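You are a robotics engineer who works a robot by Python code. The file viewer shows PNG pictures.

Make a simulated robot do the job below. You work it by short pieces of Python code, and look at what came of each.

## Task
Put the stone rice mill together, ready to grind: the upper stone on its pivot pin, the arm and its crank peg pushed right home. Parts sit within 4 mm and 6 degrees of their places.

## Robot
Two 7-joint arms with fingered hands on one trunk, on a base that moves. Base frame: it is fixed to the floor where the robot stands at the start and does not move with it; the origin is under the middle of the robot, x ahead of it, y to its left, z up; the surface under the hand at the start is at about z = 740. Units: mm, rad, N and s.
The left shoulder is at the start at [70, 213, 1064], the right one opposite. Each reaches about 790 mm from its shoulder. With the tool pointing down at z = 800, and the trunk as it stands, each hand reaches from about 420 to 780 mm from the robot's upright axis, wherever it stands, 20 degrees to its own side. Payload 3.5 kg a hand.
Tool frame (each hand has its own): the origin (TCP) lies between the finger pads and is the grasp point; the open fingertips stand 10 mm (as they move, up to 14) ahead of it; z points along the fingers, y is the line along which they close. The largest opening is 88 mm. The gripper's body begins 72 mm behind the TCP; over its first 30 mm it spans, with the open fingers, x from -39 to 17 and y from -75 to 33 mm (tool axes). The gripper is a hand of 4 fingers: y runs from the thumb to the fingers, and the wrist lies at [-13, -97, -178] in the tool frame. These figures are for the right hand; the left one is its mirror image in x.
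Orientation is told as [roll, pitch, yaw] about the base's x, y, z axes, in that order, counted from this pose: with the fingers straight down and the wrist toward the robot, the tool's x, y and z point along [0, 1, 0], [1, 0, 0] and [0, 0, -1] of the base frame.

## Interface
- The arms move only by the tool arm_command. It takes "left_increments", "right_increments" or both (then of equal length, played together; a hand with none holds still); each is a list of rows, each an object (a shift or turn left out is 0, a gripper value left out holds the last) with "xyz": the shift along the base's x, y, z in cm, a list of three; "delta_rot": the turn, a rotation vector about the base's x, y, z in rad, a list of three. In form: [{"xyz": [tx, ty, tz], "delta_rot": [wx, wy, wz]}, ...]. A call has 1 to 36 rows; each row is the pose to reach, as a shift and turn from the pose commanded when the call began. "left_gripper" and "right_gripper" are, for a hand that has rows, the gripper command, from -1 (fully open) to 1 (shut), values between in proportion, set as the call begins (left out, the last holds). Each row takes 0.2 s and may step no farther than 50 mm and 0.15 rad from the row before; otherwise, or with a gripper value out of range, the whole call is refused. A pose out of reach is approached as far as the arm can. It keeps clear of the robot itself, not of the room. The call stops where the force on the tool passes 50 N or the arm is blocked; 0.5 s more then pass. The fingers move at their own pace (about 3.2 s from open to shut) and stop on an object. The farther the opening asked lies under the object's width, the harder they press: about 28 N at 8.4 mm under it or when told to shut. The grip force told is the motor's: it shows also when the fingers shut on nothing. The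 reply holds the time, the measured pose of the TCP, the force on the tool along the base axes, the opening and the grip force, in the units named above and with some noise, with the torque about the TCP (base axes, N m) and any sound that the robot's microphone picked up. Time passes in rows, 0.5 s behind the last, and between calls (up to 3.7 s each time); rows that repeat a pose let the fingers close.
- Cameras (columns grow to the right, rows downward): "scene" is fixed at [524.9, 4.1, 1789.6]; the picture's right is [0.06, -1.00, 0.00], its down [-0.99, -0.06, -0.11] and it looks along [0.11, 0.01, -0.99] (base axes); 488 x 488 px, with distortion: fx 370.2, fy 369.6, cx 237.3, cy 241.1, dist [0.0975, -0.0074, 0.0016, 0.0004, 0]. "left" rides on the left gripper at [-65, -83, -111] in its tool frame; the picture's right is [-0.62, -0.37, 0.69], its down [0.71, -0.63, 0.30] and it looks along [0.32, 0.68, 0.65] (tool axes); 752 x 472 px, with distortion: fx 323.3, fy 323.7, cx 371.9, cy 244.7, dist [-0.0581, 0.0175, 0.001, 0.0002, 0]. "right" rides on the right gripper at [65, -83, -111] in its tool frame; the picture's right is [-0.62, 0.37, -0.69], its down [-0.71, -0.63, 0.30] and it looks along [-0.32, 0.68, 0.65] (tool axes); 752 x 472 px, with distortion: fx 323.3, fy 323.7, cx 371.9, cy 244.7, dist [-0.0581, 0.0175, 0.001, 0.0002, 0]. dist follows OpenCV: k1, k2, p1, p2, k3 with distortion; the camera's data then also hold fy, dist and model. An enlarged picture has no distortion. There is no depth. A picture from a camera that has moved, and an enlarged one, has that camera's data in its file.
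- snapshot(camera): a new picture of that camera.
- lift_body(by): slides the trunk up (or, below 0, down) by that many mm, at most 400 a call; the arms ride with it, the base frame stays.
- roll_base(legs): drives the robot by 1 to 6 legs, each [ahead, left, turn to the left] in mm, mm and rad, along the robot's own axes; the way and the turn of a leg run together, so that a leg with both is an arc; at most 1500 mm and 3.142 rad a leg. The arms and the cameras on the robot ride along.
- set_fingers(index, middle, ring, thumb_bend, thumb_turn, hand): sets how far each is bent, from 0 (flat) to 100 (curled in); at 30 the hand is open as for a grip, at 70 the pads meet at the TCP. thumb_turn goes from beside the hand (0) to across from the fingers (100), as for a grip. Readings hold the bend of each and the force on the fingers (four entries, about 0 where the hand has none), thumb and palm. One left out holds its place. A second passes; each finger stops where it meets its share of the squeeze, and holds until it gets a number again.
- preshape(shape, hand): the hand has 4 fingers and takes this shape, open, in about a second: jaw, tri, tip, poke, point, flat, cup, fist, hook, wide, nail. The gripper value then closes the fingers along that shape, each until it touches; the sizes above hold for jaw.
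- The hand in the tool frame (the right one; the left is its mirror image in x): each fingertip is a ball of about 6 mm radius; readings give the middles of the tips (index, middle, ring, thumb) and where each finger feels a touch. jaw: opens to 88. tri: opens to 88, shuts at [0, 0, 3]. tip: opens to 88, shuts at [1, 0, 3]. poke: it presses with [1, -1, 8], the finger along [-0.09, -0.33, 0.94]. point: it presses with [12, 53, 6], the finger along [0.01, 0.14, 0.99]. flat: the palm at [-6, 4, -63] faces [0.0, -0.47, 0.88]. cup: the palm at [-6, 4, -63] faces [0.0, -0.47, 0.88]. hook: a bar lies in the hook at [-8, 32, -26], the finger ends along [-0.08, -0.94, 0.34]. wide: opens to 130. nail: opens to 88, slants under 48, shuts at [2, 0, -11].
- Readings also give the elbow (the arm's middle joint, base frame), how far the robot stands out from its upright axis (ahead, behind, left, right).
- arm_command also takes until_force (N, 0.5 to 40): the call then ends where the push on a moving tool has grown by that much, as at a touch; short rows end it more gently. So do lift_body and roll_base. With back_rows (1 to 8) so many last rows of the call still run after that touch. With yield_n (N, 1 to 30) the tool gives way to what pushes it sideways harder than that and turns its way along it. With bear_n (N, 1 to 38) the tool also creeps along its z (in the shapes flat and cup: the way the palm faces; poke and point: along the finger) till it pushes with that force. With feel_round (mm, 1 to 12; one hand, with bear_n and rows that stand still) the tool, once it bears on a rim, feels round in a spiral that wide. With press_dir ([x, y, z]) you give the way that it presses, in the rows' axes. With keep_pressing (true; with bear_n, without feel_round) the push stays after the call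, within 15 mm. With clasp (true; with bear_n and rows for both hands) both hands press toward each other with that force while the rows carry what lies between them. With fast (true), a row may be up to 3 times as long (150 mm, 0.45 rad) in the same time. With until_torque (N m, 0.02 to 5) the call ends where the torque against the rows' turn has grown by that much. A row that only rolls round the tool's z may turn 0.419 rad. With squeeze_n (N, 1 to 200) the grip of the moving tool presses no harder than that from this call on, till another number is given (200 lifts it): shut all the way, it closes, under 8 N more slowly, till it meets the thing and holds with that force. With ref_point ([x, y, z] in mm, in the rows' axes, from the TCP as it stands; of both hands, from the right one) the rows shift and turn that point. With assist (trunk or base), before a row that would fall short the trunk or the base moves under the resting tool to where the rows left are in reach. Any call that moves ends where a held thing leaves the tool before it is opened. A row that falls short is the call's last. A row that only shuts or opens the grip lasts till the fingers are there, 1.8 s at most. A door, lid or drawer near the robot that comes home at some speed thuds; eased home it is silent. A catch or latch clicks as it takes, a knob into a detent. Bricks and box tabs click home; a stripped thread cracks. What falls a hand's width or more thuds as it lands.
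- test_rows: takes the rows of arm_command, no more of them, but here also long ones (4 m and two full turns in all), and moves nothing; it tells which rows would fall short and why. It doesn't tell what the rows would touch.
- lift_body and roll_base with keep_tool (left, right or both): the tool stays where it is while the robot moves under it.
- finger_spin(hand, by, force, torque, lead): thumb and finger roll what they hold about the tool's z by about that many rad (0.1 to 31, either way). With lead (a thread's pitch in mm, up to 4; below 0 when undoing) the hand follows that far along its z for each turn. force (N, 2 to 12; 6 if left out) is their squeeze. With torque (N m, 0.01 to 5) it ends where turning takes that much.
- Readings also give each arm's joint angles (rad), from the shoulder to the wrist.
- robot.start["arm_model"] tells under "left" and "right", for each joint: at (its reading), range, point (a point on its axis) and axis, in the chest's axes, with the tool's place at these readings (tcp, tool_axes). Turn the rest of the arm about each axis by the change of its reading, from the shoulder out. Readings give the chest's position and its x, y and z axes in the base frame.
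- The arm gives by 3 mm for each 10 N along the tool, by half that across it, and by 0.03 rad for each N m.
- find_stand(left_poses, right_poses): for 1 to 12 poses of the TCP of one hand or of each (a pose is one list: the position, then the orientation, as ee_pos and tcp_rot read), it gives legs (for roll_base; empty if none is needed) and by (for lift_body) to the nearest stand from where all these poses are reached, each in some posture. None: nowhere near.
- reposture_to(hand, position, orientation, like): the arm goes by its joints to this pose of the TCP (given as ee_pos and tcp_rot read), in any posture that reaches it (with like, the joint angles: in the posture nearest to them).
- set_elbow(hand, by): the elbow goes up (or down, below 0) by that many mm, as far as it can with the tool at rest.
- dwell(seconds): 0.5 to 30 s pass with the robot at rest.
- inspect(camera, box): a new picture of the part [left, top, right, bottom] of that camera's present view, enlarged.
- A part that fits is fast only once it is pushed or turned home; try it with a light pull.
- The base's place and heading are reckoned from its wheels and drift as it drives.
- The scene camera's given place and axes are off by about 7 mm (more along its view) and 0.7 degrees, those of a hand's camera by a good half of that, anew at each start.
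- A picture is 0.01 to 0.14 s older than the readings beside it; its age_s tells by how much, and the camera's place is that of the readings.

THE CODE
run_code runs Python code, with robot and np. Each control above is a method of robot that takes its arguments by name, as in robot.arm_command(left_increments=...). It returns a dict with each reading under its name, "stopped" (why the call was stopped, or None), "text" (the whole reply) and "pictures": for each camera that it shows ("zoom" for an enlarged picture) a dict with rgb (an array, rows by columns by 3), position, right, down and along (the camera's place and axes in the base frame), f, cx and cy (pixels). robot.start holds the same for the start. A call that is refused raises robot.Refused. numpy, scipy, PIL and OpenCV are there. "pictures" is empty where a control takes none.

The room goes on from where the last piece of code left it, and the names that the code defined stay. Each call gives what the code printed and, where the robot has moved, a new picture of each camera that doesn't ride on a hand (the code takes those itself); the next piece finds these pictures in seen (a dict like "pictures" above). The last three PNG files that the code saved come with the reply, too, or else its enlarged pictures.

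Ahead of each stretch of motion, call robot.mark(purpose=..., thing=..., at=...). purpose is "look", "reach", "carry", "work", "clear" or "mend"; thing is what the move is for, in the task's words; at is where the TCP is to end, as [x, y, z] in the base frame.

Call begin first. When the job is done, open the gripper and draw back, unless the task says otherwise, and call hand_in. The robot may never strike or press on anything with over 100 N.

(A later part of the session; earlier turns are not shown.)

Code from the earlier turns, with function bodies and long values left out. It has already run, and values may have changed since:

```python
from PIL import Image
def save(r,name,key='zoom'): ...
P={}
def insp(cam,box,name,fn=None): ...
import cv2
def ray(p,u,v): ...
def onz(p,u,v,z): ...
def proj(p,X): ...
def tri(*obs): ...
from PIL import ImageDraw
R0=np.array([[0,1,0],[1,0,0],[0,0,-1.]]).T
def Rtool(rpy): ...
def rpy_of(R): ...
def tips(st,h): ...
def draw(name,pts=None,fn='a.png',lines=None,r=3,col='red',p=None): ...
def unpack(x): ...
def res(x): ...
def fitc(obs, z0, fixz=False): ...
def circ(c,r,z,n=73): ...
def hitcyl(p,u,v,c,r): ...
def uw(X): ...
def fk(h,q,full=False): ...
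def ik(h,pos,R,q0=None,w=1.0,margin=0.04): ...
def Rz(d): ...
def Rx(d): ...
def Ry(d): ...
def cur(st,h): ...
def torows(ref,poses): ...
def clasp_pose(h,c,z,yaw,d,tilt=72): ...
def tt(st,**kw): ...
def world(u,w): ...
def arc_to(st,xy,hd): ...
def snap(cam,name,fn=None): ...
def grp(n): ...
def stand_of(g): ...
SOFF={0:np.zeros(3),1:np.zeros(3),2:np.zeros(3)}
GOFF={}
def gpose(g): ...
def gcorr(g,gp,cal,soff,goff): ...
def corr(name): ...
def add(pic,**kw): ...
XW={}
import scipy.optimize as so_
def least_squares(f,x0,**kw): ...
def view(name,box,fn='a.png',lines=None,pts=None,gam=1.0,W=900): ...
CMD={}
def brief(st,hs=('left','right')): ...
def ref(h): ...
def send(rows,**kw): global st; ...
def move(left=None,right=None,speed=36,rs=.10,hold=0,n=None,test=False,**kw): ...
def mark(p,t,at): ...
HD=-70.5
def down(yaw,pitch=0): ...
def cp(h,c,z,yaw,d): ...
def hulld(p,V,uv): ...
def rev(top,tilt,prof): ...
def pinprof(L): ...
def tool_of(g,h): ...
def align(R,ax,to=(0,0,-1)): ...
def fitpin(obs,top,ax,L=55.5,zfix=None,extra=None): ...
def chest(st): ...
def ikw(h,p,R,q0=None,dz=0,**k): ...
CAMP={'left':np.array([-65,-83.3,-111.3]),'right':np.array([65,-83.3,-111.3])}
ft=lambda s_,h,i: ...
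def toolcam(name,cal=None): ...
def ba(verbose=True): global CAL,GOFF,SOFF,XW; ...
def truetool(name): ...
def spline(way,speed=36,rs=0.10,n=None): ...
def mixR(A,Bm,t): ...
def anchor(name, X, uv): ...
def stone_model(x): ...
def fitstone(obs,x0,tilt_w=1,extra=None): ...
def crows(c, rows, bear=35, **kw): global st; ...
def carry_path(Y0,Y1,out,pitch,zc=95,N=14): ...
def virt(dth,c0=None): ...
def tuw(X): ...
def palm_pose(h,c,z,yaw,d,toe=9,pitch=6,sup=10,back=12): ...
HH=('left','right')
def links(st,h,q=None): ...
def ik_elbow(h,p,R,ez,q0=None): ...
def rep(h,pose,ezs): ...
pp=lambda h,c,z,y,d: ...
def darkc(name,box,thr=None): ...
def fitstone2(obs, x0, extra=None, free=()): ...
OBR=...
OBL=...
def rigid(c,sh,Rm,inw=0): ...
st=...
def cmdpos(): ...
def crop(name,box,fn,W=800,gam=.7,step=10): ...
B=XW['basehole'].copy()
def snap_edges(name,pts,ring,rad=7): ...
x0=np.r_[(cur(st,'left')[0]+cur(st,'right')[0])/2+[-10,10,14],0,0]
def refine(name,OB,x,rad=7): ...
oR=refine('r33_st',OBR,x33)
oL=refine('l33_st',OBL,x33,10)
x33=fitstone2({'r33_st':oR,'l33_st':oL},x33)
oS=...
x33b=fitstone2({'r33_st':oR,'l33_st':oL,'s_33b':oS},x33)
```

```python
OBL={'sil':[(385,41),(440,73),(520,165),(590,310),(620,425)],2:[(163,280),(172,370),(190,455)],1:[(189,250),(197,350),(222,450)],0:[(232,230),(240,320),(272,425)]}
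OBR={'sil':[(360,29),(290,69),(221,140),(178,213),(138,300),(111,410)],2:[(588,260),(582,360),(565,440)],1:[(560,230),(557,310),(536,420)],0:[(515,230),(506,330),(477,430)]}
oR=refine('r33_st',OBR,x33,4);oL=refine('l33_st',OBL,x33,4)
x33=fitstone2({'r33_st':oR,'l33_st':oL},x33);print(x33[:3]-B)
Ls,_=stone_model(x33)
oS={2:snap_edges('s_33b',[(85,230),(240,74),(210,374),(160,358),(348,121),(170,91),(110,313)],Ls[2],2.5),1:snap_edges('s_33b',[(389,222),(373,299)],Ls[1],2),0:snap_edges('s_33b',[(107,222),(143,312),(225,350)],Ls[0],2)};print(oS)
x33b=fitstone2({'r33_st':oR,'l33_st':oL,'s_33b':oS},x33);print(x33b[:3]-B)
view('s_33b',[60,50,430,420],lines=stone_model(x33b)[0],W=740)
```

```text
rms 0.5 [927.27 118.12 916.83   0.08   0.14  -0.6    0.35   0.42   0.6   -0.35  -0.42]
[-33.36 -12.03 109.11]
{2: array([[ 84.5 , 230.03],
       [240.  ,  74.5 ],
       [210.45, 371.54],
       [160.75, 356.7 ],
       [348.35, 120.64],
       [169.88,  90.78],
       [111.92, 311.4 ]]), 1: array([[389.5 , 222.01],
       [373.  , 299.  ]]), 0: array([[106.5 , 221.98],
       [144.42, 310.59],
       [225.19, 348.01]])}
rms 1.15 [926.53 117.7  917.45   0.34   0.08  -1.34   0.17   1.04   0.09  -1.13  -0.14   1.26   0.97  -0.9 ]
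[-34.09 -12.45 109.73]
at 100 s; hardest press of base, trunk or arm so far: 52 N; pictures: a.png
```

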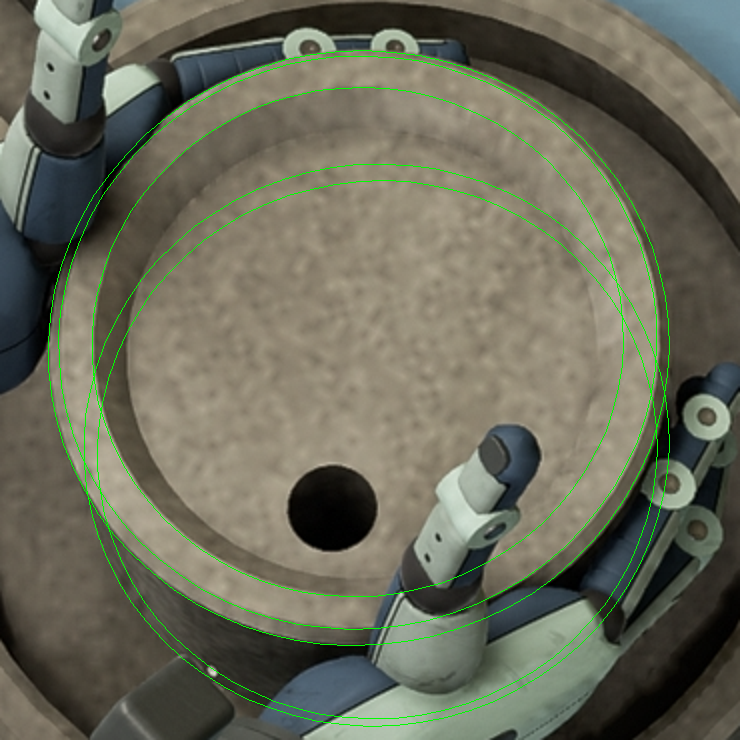

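```python
dd=cmdpos()
for h in HH: CMD[h]=(cur(st,h)[0]+dd[h][:2].mean(0),cur(st,h)[1])
c=x33[:3]+[0,0,-30];sh=np.array([33.3,12.0,0])
for rot in (0,3,6):
    kw={h:[rigid(c,sh*t+[0,0,z],Rz(rot*t))[h][0] for t,z in((.3,-3),(.7,-8),(1,-16),(1.15,-16),(1,-35),(1,-58))] for h in HH}
    print(rot,robot.test_rows(**{h+'_increments':torows(ref(h),L) for h,L in kw.items()})['text'].split('\n')[0])
```

```text
0 right hand would fall short: row 2, 3, 4 (row 2: joint 1 at its end (1 is at the shoulder); short by 5.0 mm and 0.0 rad; another posture of the arm reaches the last pose; with assist the robot looks for a place from which the rows are in reach)
3 right hand would fall short: row 2, 3, 4 (row 2: joint 1 at its end (1 is at the shoulder); short by 6.0 mm and 0.017 rad; another posture of the arm reaches the last pose; with assist the robot looks for a place from which the rows are in reach)
6 right hand would fall short: row 2, 3, 4, 5 (row 2: joint 1 at its end (1 is at the shoulder); short by 8.0 mm and 0.017 rad; another posture of the arm reaches the last pose; with assist the robot looks for a place from which the rows are in reach)
at 100 s; hardest press of base, trunk or arm so far: 52 N; pictures: scene
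```

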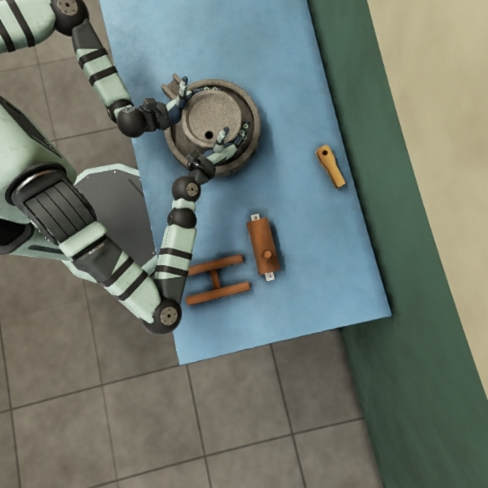

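```python
for rot in (-3,-6,-9,-12):
    kw={h:[rigid(c,sh*t+[0,0,z],Rz(rot*min(t,1)))[h][0] for t,z in((.15,-3),(.35,-7),(.6,-11),(.8,-14),(1,-16),(1.12,-16),(1,-25),(1,-35),(1,-58))] for h in HH}
    print(rot,robot.test_rows(**{h+'_increments':torows(ref(h),L) for h,L in kw.items()})['text'].split('\n')[0])
for t_ in (0,.15,.3,.45):
    kw={h:[rigid(c,sh*t_+[0,0,z],np.eye(3))[h][0] for z in(-16,-25,-35,-58)] for h in HH}
    print('part',t_,robot.test_rows(**{h+'_increments':torows(ref(h),L) for h,L in kw.items()})['text'].split('\n')[0])
print(tuw(np.r_[st['robot x, y, heading'][:2],0]))
```

```text
-3 right hand would fall short: row 5, 6 (row 5: joint 1, 2 at its end (1 is at the shoulder); short by 8.0 mm and 0.017 rad; another posture of the arm reaches the last pose; with assist the robot looks for a place from which the rows are in reach)
-6 right hand would fall short: row 5, 6 (row 5: joint 1, 2 at its end (1 is at the shoulder); short by 7.0 mm and 0.017 rad; another posture of the arm reaches the last pose; with assist the robot looks for a place from which the rows are in reach)
-9 right hand would fall short: row 5, 6, 7, 8 (row 5: joint 1, 2 at its end (1 is at the shoulder); short by 8.0 mm and 0.035 rad; another posture of the arm reaches the last pose; with assist the robot looks for a place from which the rows are in reach)
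-12 right hand would fall short: row 4, 5, 6, 7, 8, 9 (row 4: joint 1, 2 at its end (1 is at the shoulder); short by 3.0 mm and 0.017 rad; another posture of the arm reaches the last pose; with assist the robot looks for a place from which the rows are in reach)
part 0 every row is in reach
part 0.15 every row is in reach
part 0.3 every row is in reach
part 0.45 every row is in reach
[ 562.88 -262.04]
at 100 s; hardest press of base, trunk or arm so far: 52 N; pictures: scene
```

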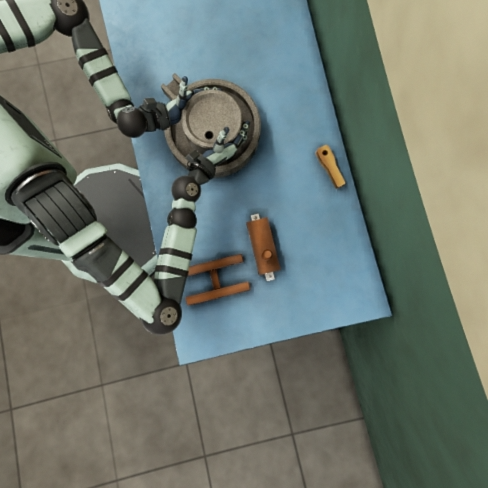

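```python
h_=st['robot x, y, heading'][2];v=Rz(-np.degrees(h_))@sh*1.04
st33=st;off33={h:(CMD[h][0]-cur(st,h)[0]) for h in HH}
mark('carry','upper stone',cur(st,'right')[0]+sh+[0,0,-46])
st=robot.roll_base(legs=[[float(v[0]),float(v[1]),0]]);brief(st);print(st['robot x, y, heading'])
for n in P: stand_of(grp(n))
CURSTAND=4;SOFF[4]=np.zeros(3)
insp('right',[210,200,540,472],'r34_st');insp('left',[220,200,550,472],'l34_st')
insp('right',[490,30,640,160],'r34_arm');insp('left',[0,130,260,310],'l34_sp');insp('scene',[165,65,260,160],'s_34')
```

```text
t 102.2 stopped: stopped in leg 1: the robot was blocked (no touch is felt but through what it carries); the commanded pose is now the measured one
left [962.2, 122.0, 903.2] [-87.49  17.59 -10.31] F [25.7, 31.7, -13.2] T [-0.15, -0.25, -0.92] w 118.4 g 20.3 ff [4.4, 0.1, 1.2, 0.0, 0.0, 35.6] bend [21.0, 23.0, 2.0, 33.0, 0.0] tips [[-5.6, 60.5, -2.8], [9.5, 59.9, 2.6], [32.4, 80.7, -19.5], [-90.9, -18.9, -68.4]]
right [938.1, 96.4, 902.6] [ 87.78  18.05 -82.16] F [-26.2, -31.6, -12.9] T [-0.24, -0.08, 0.82] w 116.2 g 21.4 ff [11.8, 0.0, 11.3, 0.0, 0.1, 19.7] bend [19.0, 23.0, 19.0, 33.0, 3.0] tips [[9.2, 60.9, -3.7], [-9.2, 59.7, 2.3], [-27.4, 63.5, -5.8], [90.9, -20.7, -66.1]]
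  > left_touch: [[-5.7, 36.8, -38.7], -, [27.6, 23.9, -59.9], -]
  > right_touch: [[8.1, 35.8, -34.6], -, [-27.3, 36.5, -49.5], -]
  > hardest press of base, trunk or arm so far: 52 N
  > stops so far: 4
  > stopped in leg 1: the robot was blocked (no touch is felt but through what it carries); the commanded pose is now the measured one
[736.5, 585.2, -0.758]
r34_st (472, 752, 3) 544.2 370.6 76.5
l34_st (472, 752, 3) 543.5 352.8 76.5
r34_arm (472, 752, 3) 1092.9 -300.8 761.1
l34_sp (472, 752, 3) 806.8 1004.8 301.9
s_34 (488, 488, 3) 1913.9 371.0 900.0
at 102 s; hardest press of base, trunk or arm so far: 52 N; pictures: scene, r34_arm.png, l34_sp.png, s_34.png
```

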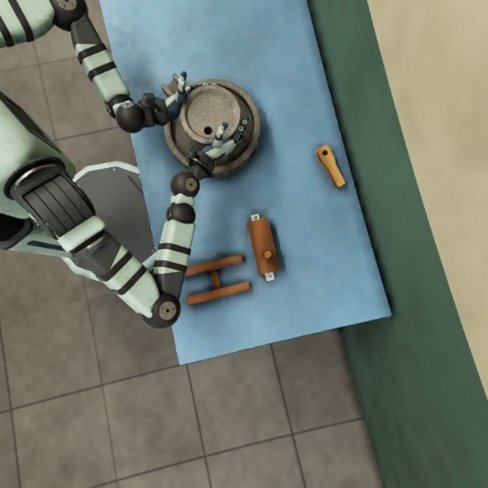

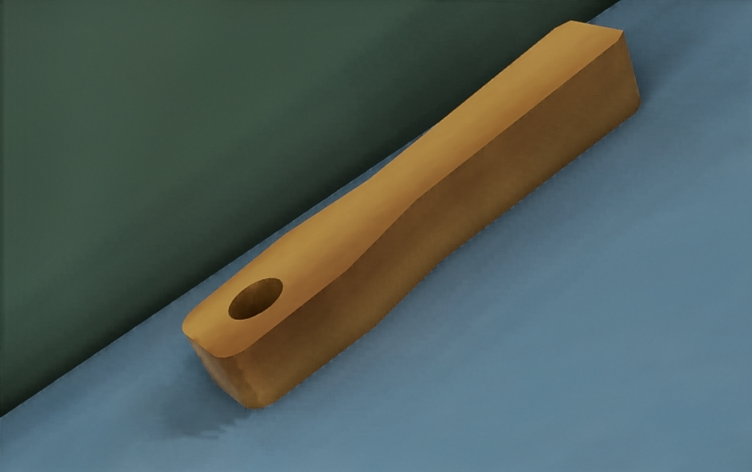

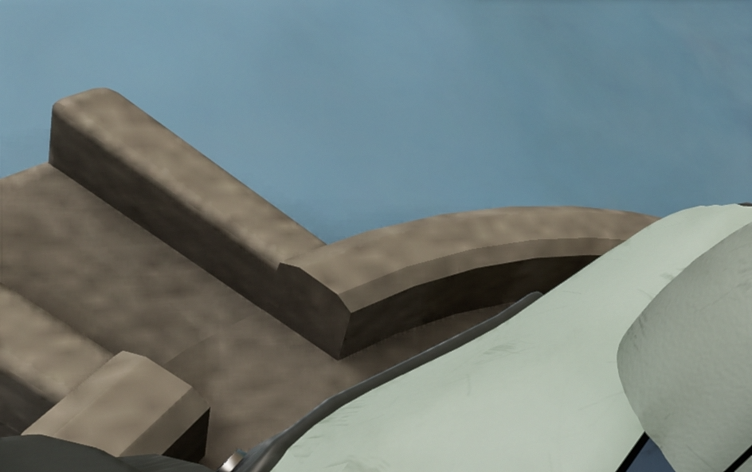

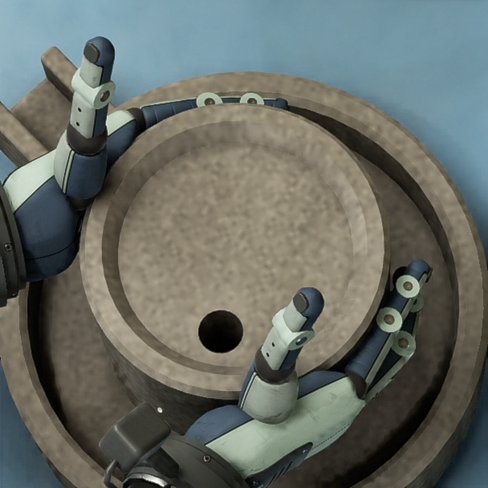

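```python
add('l34_sp',spA=(350.5,313),spB=(339.5,360),spC=(211,407),spD=(280.5,262.5))
add('r34_arm',armhole=(256,298.5),armE1=(623,31),armE2=(571,20))
ba(False);B=XW['basehole'].copy();print(B)
x0=x33+[11.5,4,0,0,0]
oR=refine('r34_st',OBR,x0,4);oL=refine('l34_st',OBL,x0,4)
x34=fitstone2({'r34_st':oR,'l34_st':oL},x0);print(x34[:3]-B)
def scene_stone(name,x):
    # inner rim edge and floor edge of the dish, all round
    Ls,Rm=stone_model(x);out=[]
    for r,d in((64,0),(57,7)):
        ring=circ([0,0],r,-d)@Rm.T+x[:3];q=snap_edges(name,proj(corr(name),ring[:-1:2]),ring,3.5)
        X=np.array([onz(corr(name),u,v,x[2]-d) for u,v in q])
        s=so_.least_squares(lambda c:np.linalg.norm(X[:,:2]-c[:2],axis=1)-c[2],[x[0],x[1],r],loss='cauchy',f_scale=.3);out.append(s.x)
    return np.array(out)
print(scene_stone('s_34',x34)-np.r_[B[:2],0])
dd=cmdpos()
for h in HH: CMD[h]=(cur(st,h)[0]+dd[h][:2].mean(0),cur(st,h)[1]);print(dd[h][:2].mean(0))
c=x34[:3]+[0,0,-30];sh=(B-x34[:3])*[1,1,0]
for rot in (0,-2,-4):
    kw={h:[rigid(c,sh*t+[0,0,z],Rz(rot*min(t,1)))[h][0] for t,z in((.15,-3),(.35,-7),(.6,-11),(.8,-14),(1,-16),(1.2,-16),(1,-25),(1,-35),(1,-58))] for h in HH}
    print(rot,robot.test_rows(**{h+'_increments':torows(ref(h),L) for h,L in kw.items()})['text'].split('\n')[0])
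```

```text
cost 39.03195240300162 {'s': array([-4.68,  1.06, -7.65,  0.25, -0.97, -0.27]), 'l': array([-4.15, -5.66, -1.73,  0.03,  0.25, -0.33]), 'r': array([ 0.16, -2.34, -0.04,  0.29, -0.06, -0.18])} {4: array([0., 0., 0.]), 0: array([11.53, -4.73,  2.12]), 1: array([8.74, 0.05, 2.03]), 2: array([-11.06,  -3.5 ,  -0.85]), 3: array([-0.06, -0.41,  0.04])}
[960.31 129.98 807.74]
rms 1.16 [938.37 121.56 916.63   0.03  -0.16  -1.49   0.2    0.06   1.49  -0.2   -0.06]
[-21.95  -8.42 108.88]
[[-22.15  -9.01  64.04]
 [-22.27  -8.96  57.04]]
[-14.11  -9.51   8.85]
[ 9.27 15.    8.56]
0 every row is in reach
-2 every row is in reach
-4 every row is in reach
at 102 s; hardest press of base, trunk or arm so far: 52 N; pictures: scene
```

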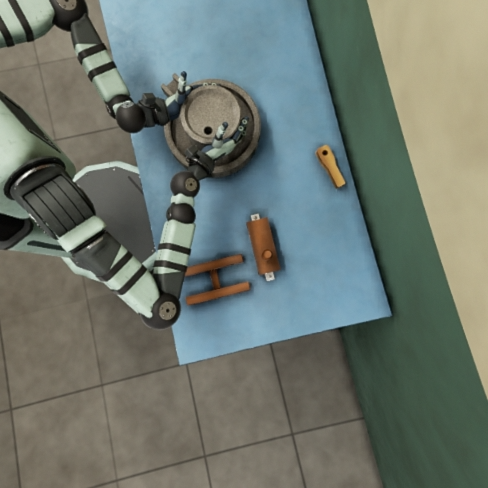

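```python
sh=np.array([22.1,8.8,-16])
move(**rigid(c,sh,np.eye(3)),speed=6)
insp('right',[210,200,540,472],'r35_st');insp('left',[220,200,550,472],'l35_st');insp('scene',[165,60,260,155],'s_35')
x0=x34+np.r_[sh,0,0]
oR=refine('r35_st',OBR,x0,4);oL=refine('l35_st',OBL,x0,4)
x35=fitstone2({'r35_st':oR,'l35_st':oL},x0);print(x35[:3]-B)
print(scene_stone('s_35',x0)-np.r_[B[:2],0],x0[2])
for h in HH: pts,_=links(st,h);print(h,pts[3:,2].round(),np.linalg.norm(pts[3:,:2]-B[:2],axis=1).round(),st[h+'_joint angles'],tips(st,h)[:,2])
```

```text
t 103.8 stopped: None
left [983.2, 129.7, 887.2] [-87.61  17.59 -10.43] F [23.6, 28.1, -12.0] T [-0.15, -0.24, -0.9] w 118.4 g 19.2 ff [3.4, 0.0, 0.8, 0.1, 0.0, 33.9] bend [22.0, 23.0, 2.0, 33.0, 0.0] tips [[-4.5, 60.0, -3.3], [9.5, 59.9, 2.6], [32.4, 80.7, -19.5], [-90.9, -18.9, -68.4]]
right [959.0, 104.8, 887.9] [ 87.78  18.28 -82.22] F [-23.9, -29.6, -13.5] T [-0.26, -0.07, 0.73] w 116.2 g 19.4 ff [10.9, 0.0, 11.8, 0.1, 0.0, 17.4] bend [19.0, 23.0, 19.0, 33.0, 3.0] tips [[9.2, 60.9, -3.7], [-9.2, 59.7, 2.3], [-27.4, 63.5, -5.8], [90.9, -20.7, -66.1]]
  > left_touch: [[-6.2, 37.0, -38.9], -, [27.0, 24.5, -59.9], -]
  > right_touch: [[7.8, 36.1, -34.4], -, [-26.3, 35.9, -49.5], -]
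  > left joints allow a turn about the tool's z of: [0.349, -0.698]
  > right joints allow a turn about the tool's z of: [0.0, -1.222]
  > hardest press of base, trunk or arm so far: 52 N
  > stops so far: 4
r35_st (472, 752, 3) 544.2 370.6 76.5
l35_st (472, 752, 3) 543.5 352.8 76.5
s_35 (488, 488, 3) 1915.5 371.0 925.4
rms 0.24 [959.14 131.22 900.21   0.33   0.28   0.43   0.38  -0.23  -0.43  -0.38   0.23]
[-1.18  1.24 92.46]
[[-1.48 -0.32 64.05]
 [-1.52 -0.32 57.09]] 900.6262956371261
left [982. 877. 914. 902.] [387. 239. 197. 145.] [1.332, 0.009, 1.045, 1.785, -1.052, 1.339, -0.412] [873.49 859.95 832.73 982.21]
right [858. 901. 913. 902.] [488. 269. 198. 147.] [2.918, 2.339, -0.054, 2.337, 0.154, 0.565, -0.504] [877.67 860.36 842.2  983.08]
at 104 s; hardest press of base, trunk or arm so far: 52 N; pictures: scene, r35_st.png, l35_st.png, s_35.png
```

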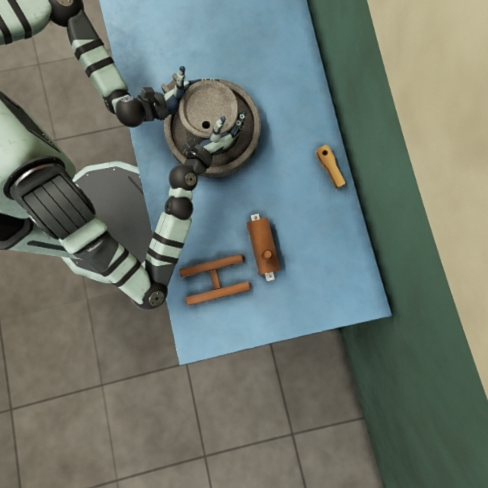

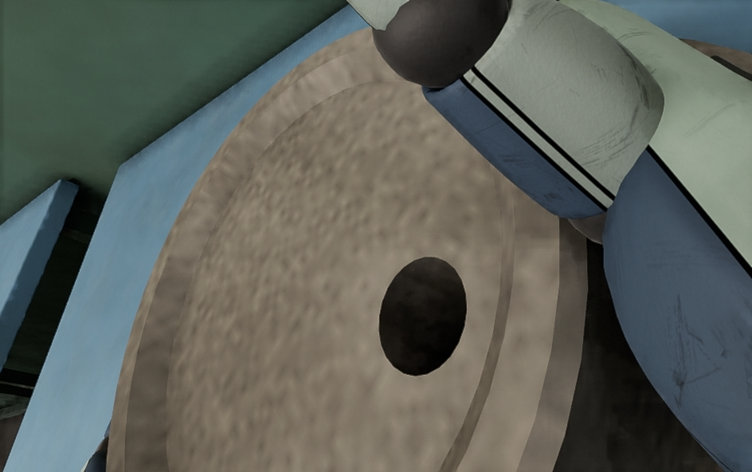

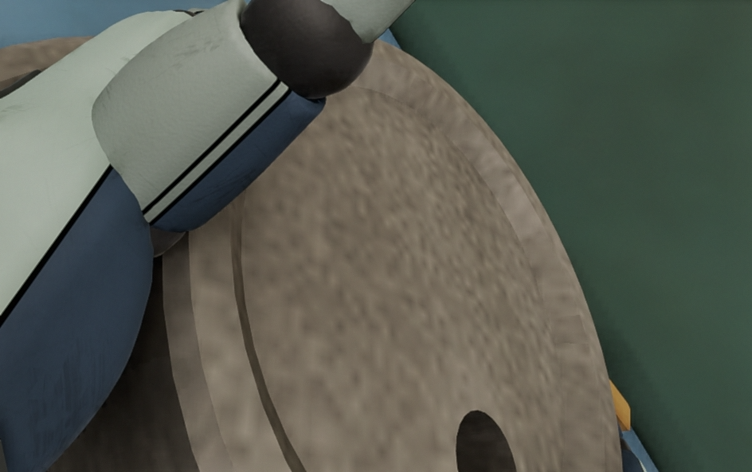

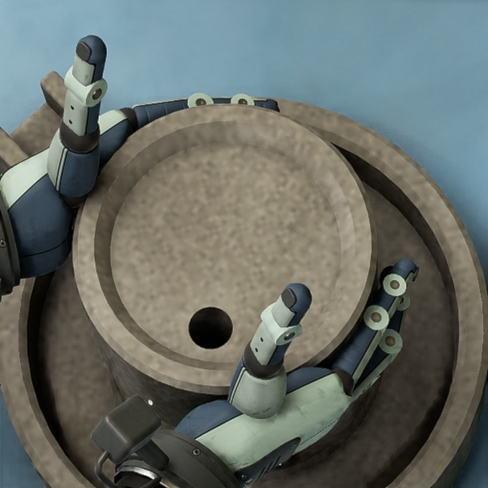

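```python
c=x35[:3]+[0,0,-30]
load=lambda:st['left_wrist_force'][2]+st['right_wrist_force'][2]
a=rigid(c,[1.4,0,-3],np.eye(3));b=rigid(c,[1.4,0,-12],np.eye(3))
move(**{h:a[h]+b[h] for h in HH},speed=3.5)
print(load())
if not st['stopped'] and load()<-19:
    move(**rigid(c,[0,0,-26.5],np.eye(3)),speed=5);print(load())
insp('scene',[165,70,260,165],'s_36');print(scene_stone('s_36',np.r_[B[:2],870.7,0,0])-np.r_[B[:2],0])
```

```text
t 105.0 stopped: None
left [985.6, 130.1, 875.3] [-87.72  17.59 -10.43] F [23.8, 29.5, -11.5] T [-0.2, -0.23, -0.82] w 118.4 g 18.9 ff [4.2, 0.0, 0.8, 0.0, 0.1, 32.7] bend [22.0, 23.0, 2.0, 33.0, 0.0] tips [[-4.5, 60.0, -3.3], [9.5, 59.9, 2.6], [32.4, 80.7, -19.5], [-90.9, -18.9, -68.4]]
right [961.3, 105.3, 875.5] [ 87.78  18.16 -82.22] F [-23.9, -28.6, -13.5] T [-0.24, -0.11, 0.76] w 116.1 g 20.0 ff [10.1, 0.0, 11.5, 0.0, 0.0, 17.8] bend [20.0, 23.0, 19.0, 33.0, 3.0] tips [[9.2, 60.9, -3.7], [-9.2, 59.7, 2.3], [-27.4, 63.5, -5.8], [90.9, -20.7, -66.1]]
  > left_touch: [[-6.6, 37.7, -38.6], -, [26.4, 23.4, -60.5], -]
  > right_touch: [[8.0, 35.4, -35.3], -, [-27.3, 35.9, -49.6], -]
  > left joints allow a turn about the tool's z of: [0.349, -0.698]
  > right joints allow a turn about the tool's z of: [0.0, -1.222]
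  > hardest press of base, trunk or arm so far: 52 N
  > stops so far: 4
-25.0
t 106.7 stopped: None
left [983.4, 130.7, 857.2] [-86.97  17.02 -10.37] F [28.0, 26.8, 5.9] T [0.75, -0.62, -0.98] w 117.7 g 18.6 ff [5.4, 0.0, 0.7, 0.0, 0.3, 31.7] bend [22.0, 23.0, 2.0, 33.0, 0.0] tips [[-6.3, 60.0, -3.1], [9.5, 59.9, 2.6], [32.4, 80.7, -19.5], [-90.9, -18.9, -68.4]]
right [960.2, 106.3, 857.8] [ 87.61  17.25 -82.33] F [-22.7, -29.6, 2.4] T [-0.51, 0.6, 0.59] w 115.2 g 19.3 ff [13.9, 0.0, 10.0, 0.0, 0.2, 15.1] bend [20.0, 23.0, 19.0, 33.0, 3.0] tips [[10.4, 61.6, -2.9], [-9.2, 59.7, 2.3], [-27.4, 62.9, -6.3], [90.9, -20.7, -66.1]]
  > left_touch: [[-7.9, 37.1, -39.0], -, [27.0, 24.1, -59.9], -]
  > right_touch: [[8.0, 35.4, -35.0], -, [-27.1, 36.3, -47.4], -]
  > left joints allow a turn about the tool's z of: [0.349, -0.698]
  > right joints allow a turn about the tool's z of: [0.175, -1.047]
  > hardest press of base, trunk or arm so far: 52 N
  > stops so far: 4
8.3
s_36 (488, 488, 3) 1913.9 371.0 874.9
[[ 0.61  0.71 64.18]
 [ 0.54  0.72 57.16]]
at 107 s; hardest press of base, trunk or arm so far: 52 N; pictures: scene, s_36.png
```

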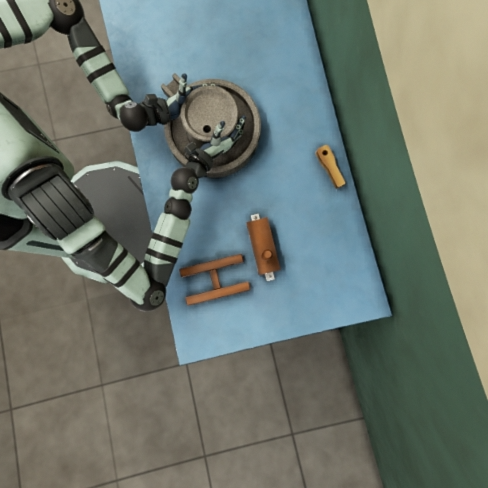

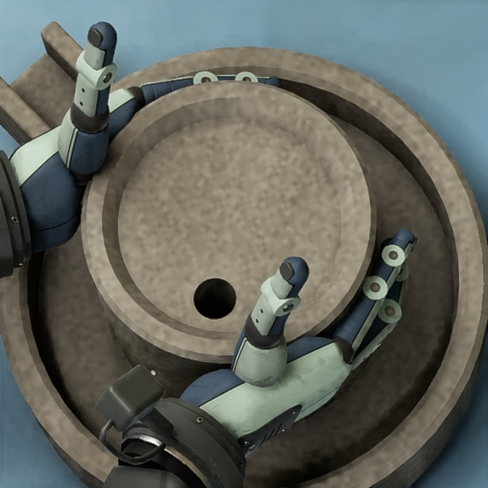

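```python
fh=onz(corr('s_36'),*darkc('s_36',[180,265,250,335])[0],863.7);PHI=np.degrees(np.arctan2(*(B[:2]+[.6,.7]-fh[:2])[::-1]));print(PHI,fh)
E=Rz(PHI)@[1,0,0]
# arm geometry from both side views and the top view
for k,o in {'endTopNear':[('r2_arm',550,401),('l2_arm',492,43),('r33_arm',575,62),('s_arm',295,375)],'endBotNear':[('r2_arm',519,440),('l2_arm',522,98),('r33_arm',594,129)],
 'neckNear':[('r2_arm',390,264),('l2_arm',388,219),('r33_arm',371,227),('s_arm',237,268)],'neckFar':[('r2_arm',428,232),('l2_arm',339,213),('r33_arm',331,204),('s_arm',283,245)],
 'neckNearBot':[('r2_arm',363,310),('l2_arm',420,272),('r33_arm',396,286)],
 'shNear':[('r2_arm',309,206),('l2_arm',356,289),('r33_arm',308,293),('s_arm',198,218)],'shFar':[('r2_arm',368,157),('l2_arm',286,277),('r33_arm',251,258),('s_arm',270,194)]}.items():
    X_,e_=tri(*[(corr(n),u,v) for n,u,v in o]);XW['a_'+k]=X_;print(k,X_,e_)
AH=XW['armhole'];AE=(XW['armE1']+XW['armE2'])/2;AD=(AH-AE)*[1,1,0];print(np.linalg.norm(AD));AD/=np.linalg.norm(AD);AN=np.array([AD[1],-AD[0],0]);print(np.degrees(np.arctan2(AD[1],AD[0])))
for k in XW:
    if k.startswith('a_') or k.startswith('arm'): d=XW[k]-AE;print(k,round(d@AD,1),round(d@AN,1),XW[k][2].round(1))
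for uv in [(166,152),(172,140),(220,120),(234,125),(337,349),(290,371),(196,168),(232,168)]: d=onz(corr('s_arm'),*uv,762)-AE;print(uv,round(d@AD,1),round(d@AN,1))
for uv in [(350,210),(376,300)]: d=onz(corr('s_arm'),*uv,739)-AE;print('table edge',round(d@AD,1),round(d@AN,1))
```

```text
-4.224317046385623 [920.76 133.65 863.7 ]
endTopNear [ 829.69 -240.43  762.41] [0.4, 0.2, 0.0, 0.3]
endBotNear [ 829.78 -241.28  738.35] [0.1, 0.2, 0.3]
neckNear [ 880.58 -210.16  759.99] [0.3, 0.6, 1.2, 1.7]
neckFar [ 892.22 -230.34  760.81] [0.1, 0.2, 0.5, 0.6]
neckNearBot [ 882.16 -211.89  734.3 ] [0.1, 1.0, 1.0]
shNear [ 899.17 -190.31  761.95] [0.9, 0.6, 0.8, 1.2]
shFar [ 916.43 -221.93  761.55] [1.2, 0.1, 0.4, 1.2]
105.30174192442924
31.255818157965663
armhole 105.3 -0.0 761.9
armE1 0.1 -10.0 761.8
armE2 -0.1 10.0 761.9
a_endTopNear 0.4 -10.7 762.4
a_endBotNear 0.1 -9.9 738.4
a_neckNear 59.6 -10.2 760.0
a_neckFar 59.1 13.1 760.8
a_neckNearBot 60.1 -7.9 734.3
a_shNear 85.8 -17.5 761.9
a_shFar 84.2 18.5 761.6
(166, 152) 122.0 -16.6
(172, 140) 126.0 -11.5
(220, 120) 125.0 13.1
(234, 125) 120.0 18.0
(337, 349) 3.3 12.3
(290, 371) 3.4 -12.0
(196, 168) 109.0 -7.4
(232, 168) 101.8 7.7
table edge 64.1 57.3
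table edge 19.5 48.3
at 107 s; hardest press of base, trunk or arm so far: 52 N; pictures: none, as the robot has not moved
```

```python
Rg=Rz(np.degrees(np.arctan2(AN[1],AN[0])))@R0
SG=111
gA=(AE+SG*AD)*[1,1,0]+[0,0,754]
lat=Rz(HD-3+27.1)@[0,1,0]
pl,Rl=ref('left');pr,Rr=ref('right')
Rpk=Rz(-52)@Rl;ppk=B*[1,1,0]+Rz(PHI)@[170,275,950]-Rpk@CAMP['left']
wl=[(pl+21*lat,Rl),(pl+48*lat+[0,0,28],Rl),(ppk,Rpk)]
wr=[(pr-21*lat,Rr),(pr-48*lat+[0,0,28],Rr),((pr+gA)/2*[1,1,0]-30*lat+[0,0,885],mixR(Rr,Rg,.5)),(gA-60*AN+[0,0,80],Rg)]
# same timing for the first two way points, so that both hands let go together
def two(wl,wr,n=20):
    out={}
    for h,w in(('left',wl),('right',wr)):
        p,R=ref(h);o=w[0][0]-p;first=[(p+o*t,R) for t in(.25,.65,1.1)]+[((w[0][0]+w[1][0])/2,R)]
        rest=spline([first[-1]]+w[1:],30,.11,n);out[h]=first+rest[1:]
    return out
rows=two(wl,wr)
print(robot.test_rows(**{h+'_increments':torows(ref(h),L) for h,L in rows.items()})['text'])
print(ppk,[ (np.linalg.norm((p+R@np.array(t_))[:2]-B[:2]).round(),(p+R@np.array(t_))[2].round()) for p,R in rows['left'][::3] for t_ in([32,83,-21],)])
print([ (np.linalg.norm((p+R@np.array(t_))[:2]-B[:2]).round(),(p+R@np.array(t_))[2].round()) for p,R in rows['right'][::2] for t_ in([-32,83,-21],)])
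print([ (np.linalg.norm((p+R@np.array(t_))[:2]-B[:2]).round(),(p+R@np.array(t_))[2].round()) for p,R in rows['right'][::2]+[(gA,Rg)] for t_ in(CAMP['right'],)])
Ri=Rz(PHI-90)@R0;PEG=XW['pegtop']
L=wr+[(gA,Rg),(gA+[0,0,100],Rg),(B+200*E+[0,0,40],Ri),(B+140*E+[0,0,40],Ri),(B+140*E+[0,0,110],Ri),(PEG+[0,0,50],Rz(-90)@R0),(PEG+[0,0,-20],Rz(-90)@R0),(PEG+[0,0,80],Rz(-90)@R0),(B+140*E+[0,0,160],Rz(-55)@R0),(B+140*E+[0,0,100],Rz(-55)@R0)]
print(robot.test_rows(right_increments=torows(ref('right'),L),left_increments=torows(ref('left'),(wl+[wl[-1]]*20)[:len(L)]))['text'])
```

```text
right hand would fall short: row 8, 9, 10, 11, 12, 13, 14, 15, 16, 17, 18, 19, 20, 21, 22, 23 (row 8: joint 1 at its end (1 is at the shoulder); short by 4.0 mm and 0.017 rad; another posture of the arm reaches the last pose; with assist the robot looks for a place from which the rows are in reach)
left fingertips at the last pose, as now bent (base frame): [[1111.0, 239.0, 846.0], [1104.0, 241.0, 831.0], [1129.0, 240.0, 803.0], [1145.0, 311.0, 953.0]]
right fingertips at the last pose, as now bent (base frame): [[938.0, -188.0, 837.0], [921.0, -197.0, 831.0], [907.0, -209.0, 839.0], [965.0, -78.0, 902.0]]
[1081.26  289.74  858.28] [(np.float64(88.0), np.float64(803.0)), (np.float64(112.0), np.float64(817.0)), (np.float64(137.0), np.float64(831.0)), (np.float64(177.0), np.float64(829.0)), (np.float64(195.0), np.float64(824.0)), (np.float64(203.0), np.float64(817.0)), (np.float64(205.0), np.float64(810.0)), (np.float64(204.0), np.float64(804.0))]
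[(np.float64(85.0), np.float64(801.0)), (np.float64(99.0), np.float64(801.0)), (np.float64(117.0), np.float64(827.0)), (np.float64(162.0), np.float64(834.0)), (np.float64(205.0), np.float64(845.0)), (np.float64(241.0), np.float64(857.0)), (np.float64(272.0), np.float64(868.0)), (np.float64(301.0), np.float64(877.0)), (np.float64(327.0), np.float64(876.0)), (np.float64(347.0), np.float64(868.0)), (np.float64(358.0), np.float64(859.0)), (np.float64(361.0), np.float64(855.0))]
[(np.float64(113.0), np.float64(948.0)), (np.float64(123.0), np.float64(948.0)), (np.float64(138.0), np.float64(974.0)), (np.float64(141.0), np.float64(985.0)), (np.float64(142.0), np.float64(998.0)), (np.float64(143.0), np.float64(1009.0)), (np.float64(148.0), np.float64(1015.0)), (np.float64(155.0), np.float64(1014.0)), (np.float64(163.0), np.float64(1000.0)), (np.float64(170.0), np.float64(976.0)), (np.float64(173.0), np.float64(954.0)), (np.float64(173.0), np.float64(945.0)), (np.float64(218.0), np.float64(865.0))]
right hand would fall short: row 3, 4, 5, 7, 10, 11, 12, 13 (row 3: joint 1 at its end (1 is at the shoulder); short by 102.0 mm and 0.576 rad; another posture of the arm reaches the last pose; with assist the robot looks for a place from which the rows are in reach)
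left fingertips at the last pose, as now bent (base frame): [[1111.0, 239.0, 846.0], [1104.0, 241.0, 831.0], [1129.0, 240.0, 803.0], [1145.0, 311.0, 953.0]]
right fingertips at the last pose, as now bent (base frame): [[1142.0, 75.0, 910.0], [1126.0, 65.0, 905.0], [1113.0, 52.0, 913.0], [1162.0, 187.0, 975.0]]
at 107 s; hardest press of base, trunk or arm so far: 52 N; pictures: scene
```

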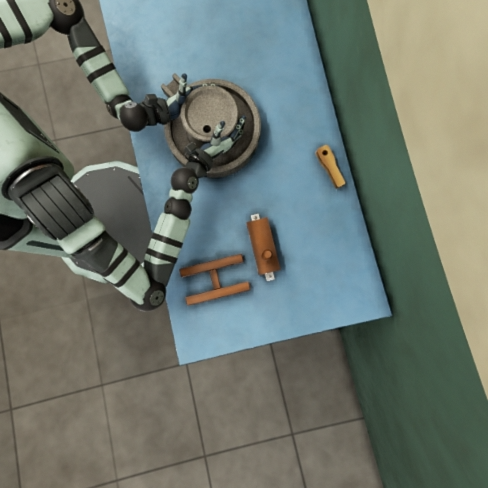

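```python
HD2=np.degrees(st['robot x, y, heading'][2]);Fw=Rz(HD2)@[1,0,0];Lf=Rz(HD2)@[0,1,0]
ppk=B*[1,1,0]+Rz(PHI)@[170,285,975]-Rpk@CAMP['left'];wl[-1]=(ppk,Rpk)
print(Rz(-HD2)@(gA-np.array(st['chest position'])),Rz(-HD2)@(pr-np.array(st['chest position'])))
good=[]
for f_,l_,z_,t_,yw in [(0,-120,930,.9,0),(-20,-150,930,1,-15),(0,-180,900,1,-15),(20,-150,950,1,-20),(30,-200,900,1,-20),(0,-100,960,1,-20),(40,-160,920,1,0),(-30,-120,900,.8,-20)]:
    m=(pr+f_*Fw+l_*Lf)*[1,1,0]+[0,0,z_]
    w=wr[:2]+[(m,Rz(yw)@mixR(Rr,Rg,t_)),wr[-1]]
    rows=two(wl,w,28)
    t=robot.test_rows(**{h+'_increments':torows(ref(h),L) for h,L in rows.items()})['text'].split('\n')[0];print((f_,l_,z_,t_,yw),t[:60],t[t.find('('):][:90])
    if t.startswith('every'): good.append(w)
```

```text
[ 674.08 -432.67 -311.5 ] [ 489.14 -177.53 -208.84]
(0, -120, 930, 0.9, 0) every row is in reach h
(-20, -150, 930, 1, -15) every row is in reach h
(0, -180, 900, 1, -15) every row is in reach h
(20, -150, 950, 1, -20) every row is in reach h
(30, -200, 900, 1, -20) every row is in reach h
(0, -100, 960, 1, -20) every row is in reach h
(40, -160, 920, 1, 0) every row is in reach h
(-30, -120, 900, 0.8, -20) every row is in reach h
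at 107 s; hardest press of base, trunk or arm so far: 52 N; pictures: scene
```

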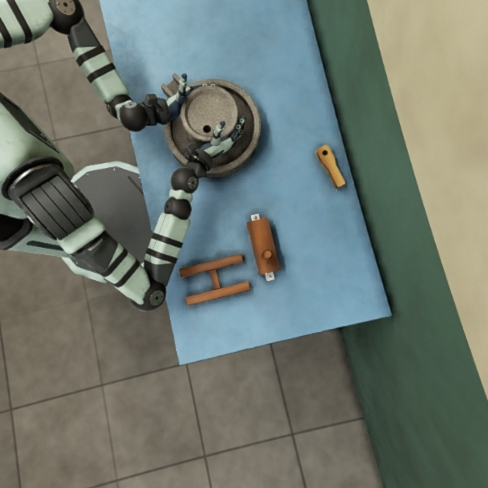

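```python
for f_,l_,z_,t_,yw in [(40,-160,920,1,0),(50,-150,905,.85,0),(30,-130,905,.8,0),(0,-120,930,.9,0)]:
    m=(pr+f_*Fw+l_*Lf)*[1,1,0]+[0,0,z_]
    w=wr[:2]+[(m,Rz(yw)@mixR(Rr,Rg,t_)),wr[-1]]
    rows=two(wl,w,19)
    L=rows['right']+[(gA+[0,0,40],Rg),(gA,Rg),(gA+[0,0,100],Rg),(B+Rz(-45)@[270,0,50],mixR(Rg,Ri,.5)),(B+200*E+[0,0,40],Ri),(B+140*E+[0,0,40],Ri),(B+140*E+[0,0,110],Ri),(PEG+[0,0,50],Rz(-90)@R0),(PEG+[0,0,-20],Rz(-90)@R0),(PEG+[0,0,80],Rz(-90)@R0),(B+140*E+[0,0,160],Rz(-55)@R0),(B+140*E+[0,0,100],Rz(-55)@R0)]
    print(len(rows['right']),robot.test_rows(right_increments=torows(ref('right'),L),left_increments=torows(ref('left'),(rows['left']+[wl[-1]]*20)[:len(L)]))['text'].split('\n')[0])
```

```text
22 right hand would fall short: row 27, 30, 31, 32, 33 (row 27: joint 2 at its end (1 is at the shoulder); short by 11.0 mm and 0.017 rad; another posture of the arm reaches the last pose; with assist the robot looks for a place from which the rows are in reach)
22 right hand would fall short: row 27, 30, 31, 32, 33 (row 27: joint 2 at its end (1 is at the shoulder); short by 7.0 mm and 0.017 rad; another posture of the arm reaches the last pose; with assist the robot looks for a place from which the rows are in reach)
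22 right hand would fall short: row 27, 30, 31, 32, 33 (row 27: joint 2 at its end (1 is at the shoulder); short by 7.0 mm and 0.017 rad; another posture of the arm reaches the last pose; with assist the robot looks for a place from which the rows are in reach)
22 right hand would fall short: row 27, 30, 31, 32, 33 (row 27: joint 2 at its end (1 is at the shoulder); short by 11.0 mm and 0.017 rad; another posture of the arm reaches the last pose; with assist the robot looks for a place from which the rows are in reach)
at 107 s; hardest press of base, trunk or arm so far: 52 N; pictures: scene
```

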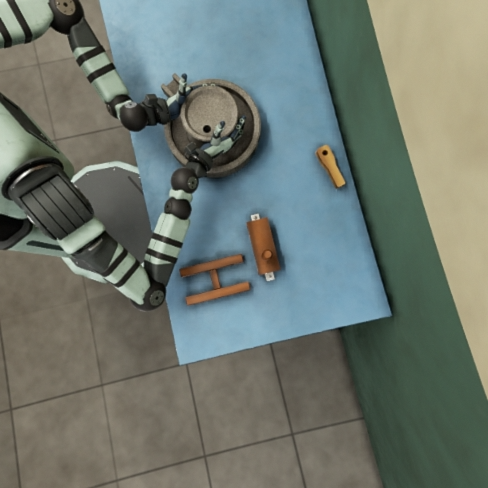

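```python
angN=np.degrees(np.arctan2(AN[1],AN[0]))
Rg=Rz(angN)@Rx(12)@R0;Ri=Rz(PHI-90)@Rx(12)@R0
m=(pr+50*Fw-150*Lf)*[1,1,0]+[0,0,910]
w=wr[:2]+[(m,mixR(Rr,Rg,.98)),(gA-55*AN+[0,0,75],Rg)]
rows=two(wl,w,20)
L=rows['right']+[(gA+[0,0,40],Rg),(gA,Rg),(gA+[0,0,100],Rg),(B+Rz(-45)@[270,0,50],mixR(Rg,Ri,.5)),(B+205*E+[0,0,40],Ri),(B+140*E+[0,0,40],Ri)]
t=robot.test_rows(right_increments=torows(ref('right'),L),left_increments=torows(ref('left'),(rows['left']+[wl[-1]]*20)[:len(L)]))['text'].split('\n')[0];print(t)
if t.startswith('every'):
    mark('clear','upper stone',rows['right'][3][0])
    send({h:rows[h][:4] for h in HH},left_gripper=-1,right_gripper=-1)
    if not st['stopped']:
        mark('reach','arm',gA)
        send({h:rows[h][4:] for h in HH})
    snap('left','L37');snap('right','R37')
```

```text
every row is in reach
t 108.0 stopped: None
left [996.6, 145.5, 872.1] [-88.69  18.05 -10.49] F [-0.2, -0.1, 0.4] T [0.02, 0.02, -0.01] w 59.6 g 0.0 ff [0.0, 0.1, 0.1, 0.0, 0.1, 0.1] bend [0.0, 0.0, 0.0, 77.0, 24.0] tips [[-15.2, 83.3, -22.9], [8.3, 92.5, -20.0], [32.2, 84.7, -23.8], [-38.9, 37.1, -29.1]]
right [944.9, 96.8, 870.7] [ 88.75  18.22 -81.53] F [0.6, 0.8, 0.9] T [-0.01, 0.0, -0.01] w 57.8 g 0.0 ff [0.0, 0.1, 0.0, 0.0, 0.0, 0.1] bend [0.0, 0.0, 0.0, 75.0, 25.0] tips [[16.1, 83.4, -23.5], [-8.6, 92.4, -20.0], [-32.0, 84.6, -24.2], [39.3, 38.0, -30.2]]
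  > left joints allow a turn about the tool's z of: [0.349, -0.698]
  > right joints allow a turn about the tool's z of: [0.349, -1.222]
  > hardest press of base, trunk or arm so far: 52 N
  > stops so far: 4
t 112.1 stopped: None
left [1082.5, 299.0, 883.6] [-88.98  17.99 -62.4 ] F [-0.1, -0.5, -0.9] T [0.04, 0.0, 0.0] w 59.6 g 0.1 ff [0.2, 0.0, 0.1, 0.1, 0.1, 0.0] bend [0.0, 0.0, 0.0, 77.0, 24.0] tips [[-15.2, 83.3, -22.9], [8.3, 92.5, -20.0], [32.2, 84.7, -23.8], [-45.1, 33.9, -29.4]]
right [900.6, -144.6, 829.6] [ 12.83   0.69 -58.61] F [-0.2, 0.4, 0.3] T [0.0, -0.01, -0.01] w 57.5 g 0.1 ff [0.0, 0.1, 0.0, 0.0, 0.1, 0.0] bend [0.0, 0.0, 0.0, 74.0, 25.0] tips [[16.1, 83.4, -23.5], [-8.6, 92.4, -20.0], [-32.0, 84.6, -24.2], [45.2, 33.3, -29.1]]
  > left joints allow a turn about the tool's z of: [1.571, -2.793]
  > right joints allow a turn about the tool's z of: [1.222, -1.047]
  > hardest press of base, trunk or arm so far: 52 N
  > stops so far: 4
at 112 s; hardest press of base, trunk or arm so far: 52 N; pictures: scene, L37.png, R37.png
```

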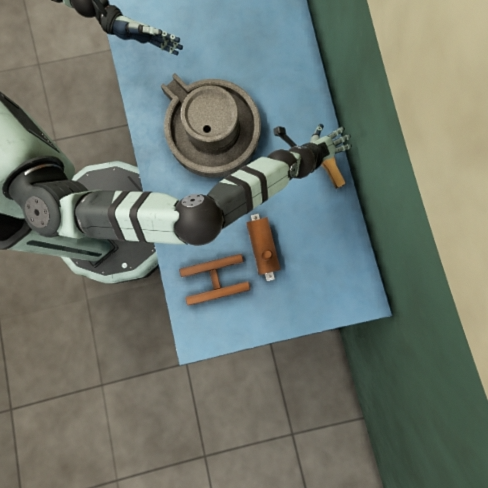

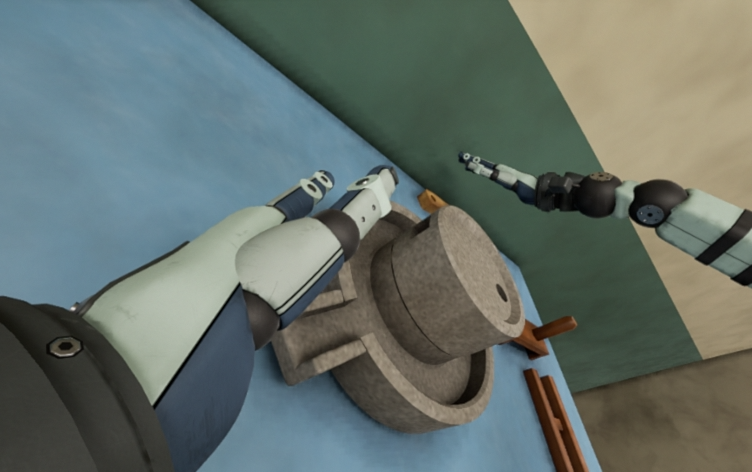

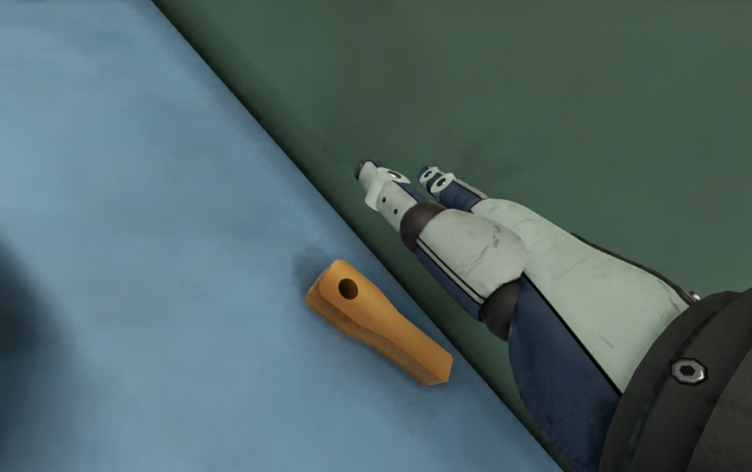

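```python
insp('left',[300,190,540,400],'l37_st');insp('left',[385,195,475,265],'l37_sock');insp('right',[295,250,465,395],'r37_arm')
r_=robot.inspect(camera='scene',box=[165,70,260,165]);P['s_37']=r_['pictures']['zoom']
print(scene_stone('s_37',np.r_[B[:2],870.7,0,0])-np.r_[B[:2],0])
```

```text
l37_st (472, 752, 3) 710.9 266.8 122.3
l37_sock (472, 752, 3) 2165.4 -15.6 335.4
r37_arm (472, 752, 3) 1037.1 349.5 -17.1
[[ 0.57  0.74 64.17]
 [ 0.57  0.75 57.14]]
at 112 s; hardest press of base, trunk or arm so far: 52 N; pictures: l37_st.png, l37_sock.png, r37_arm.png
```

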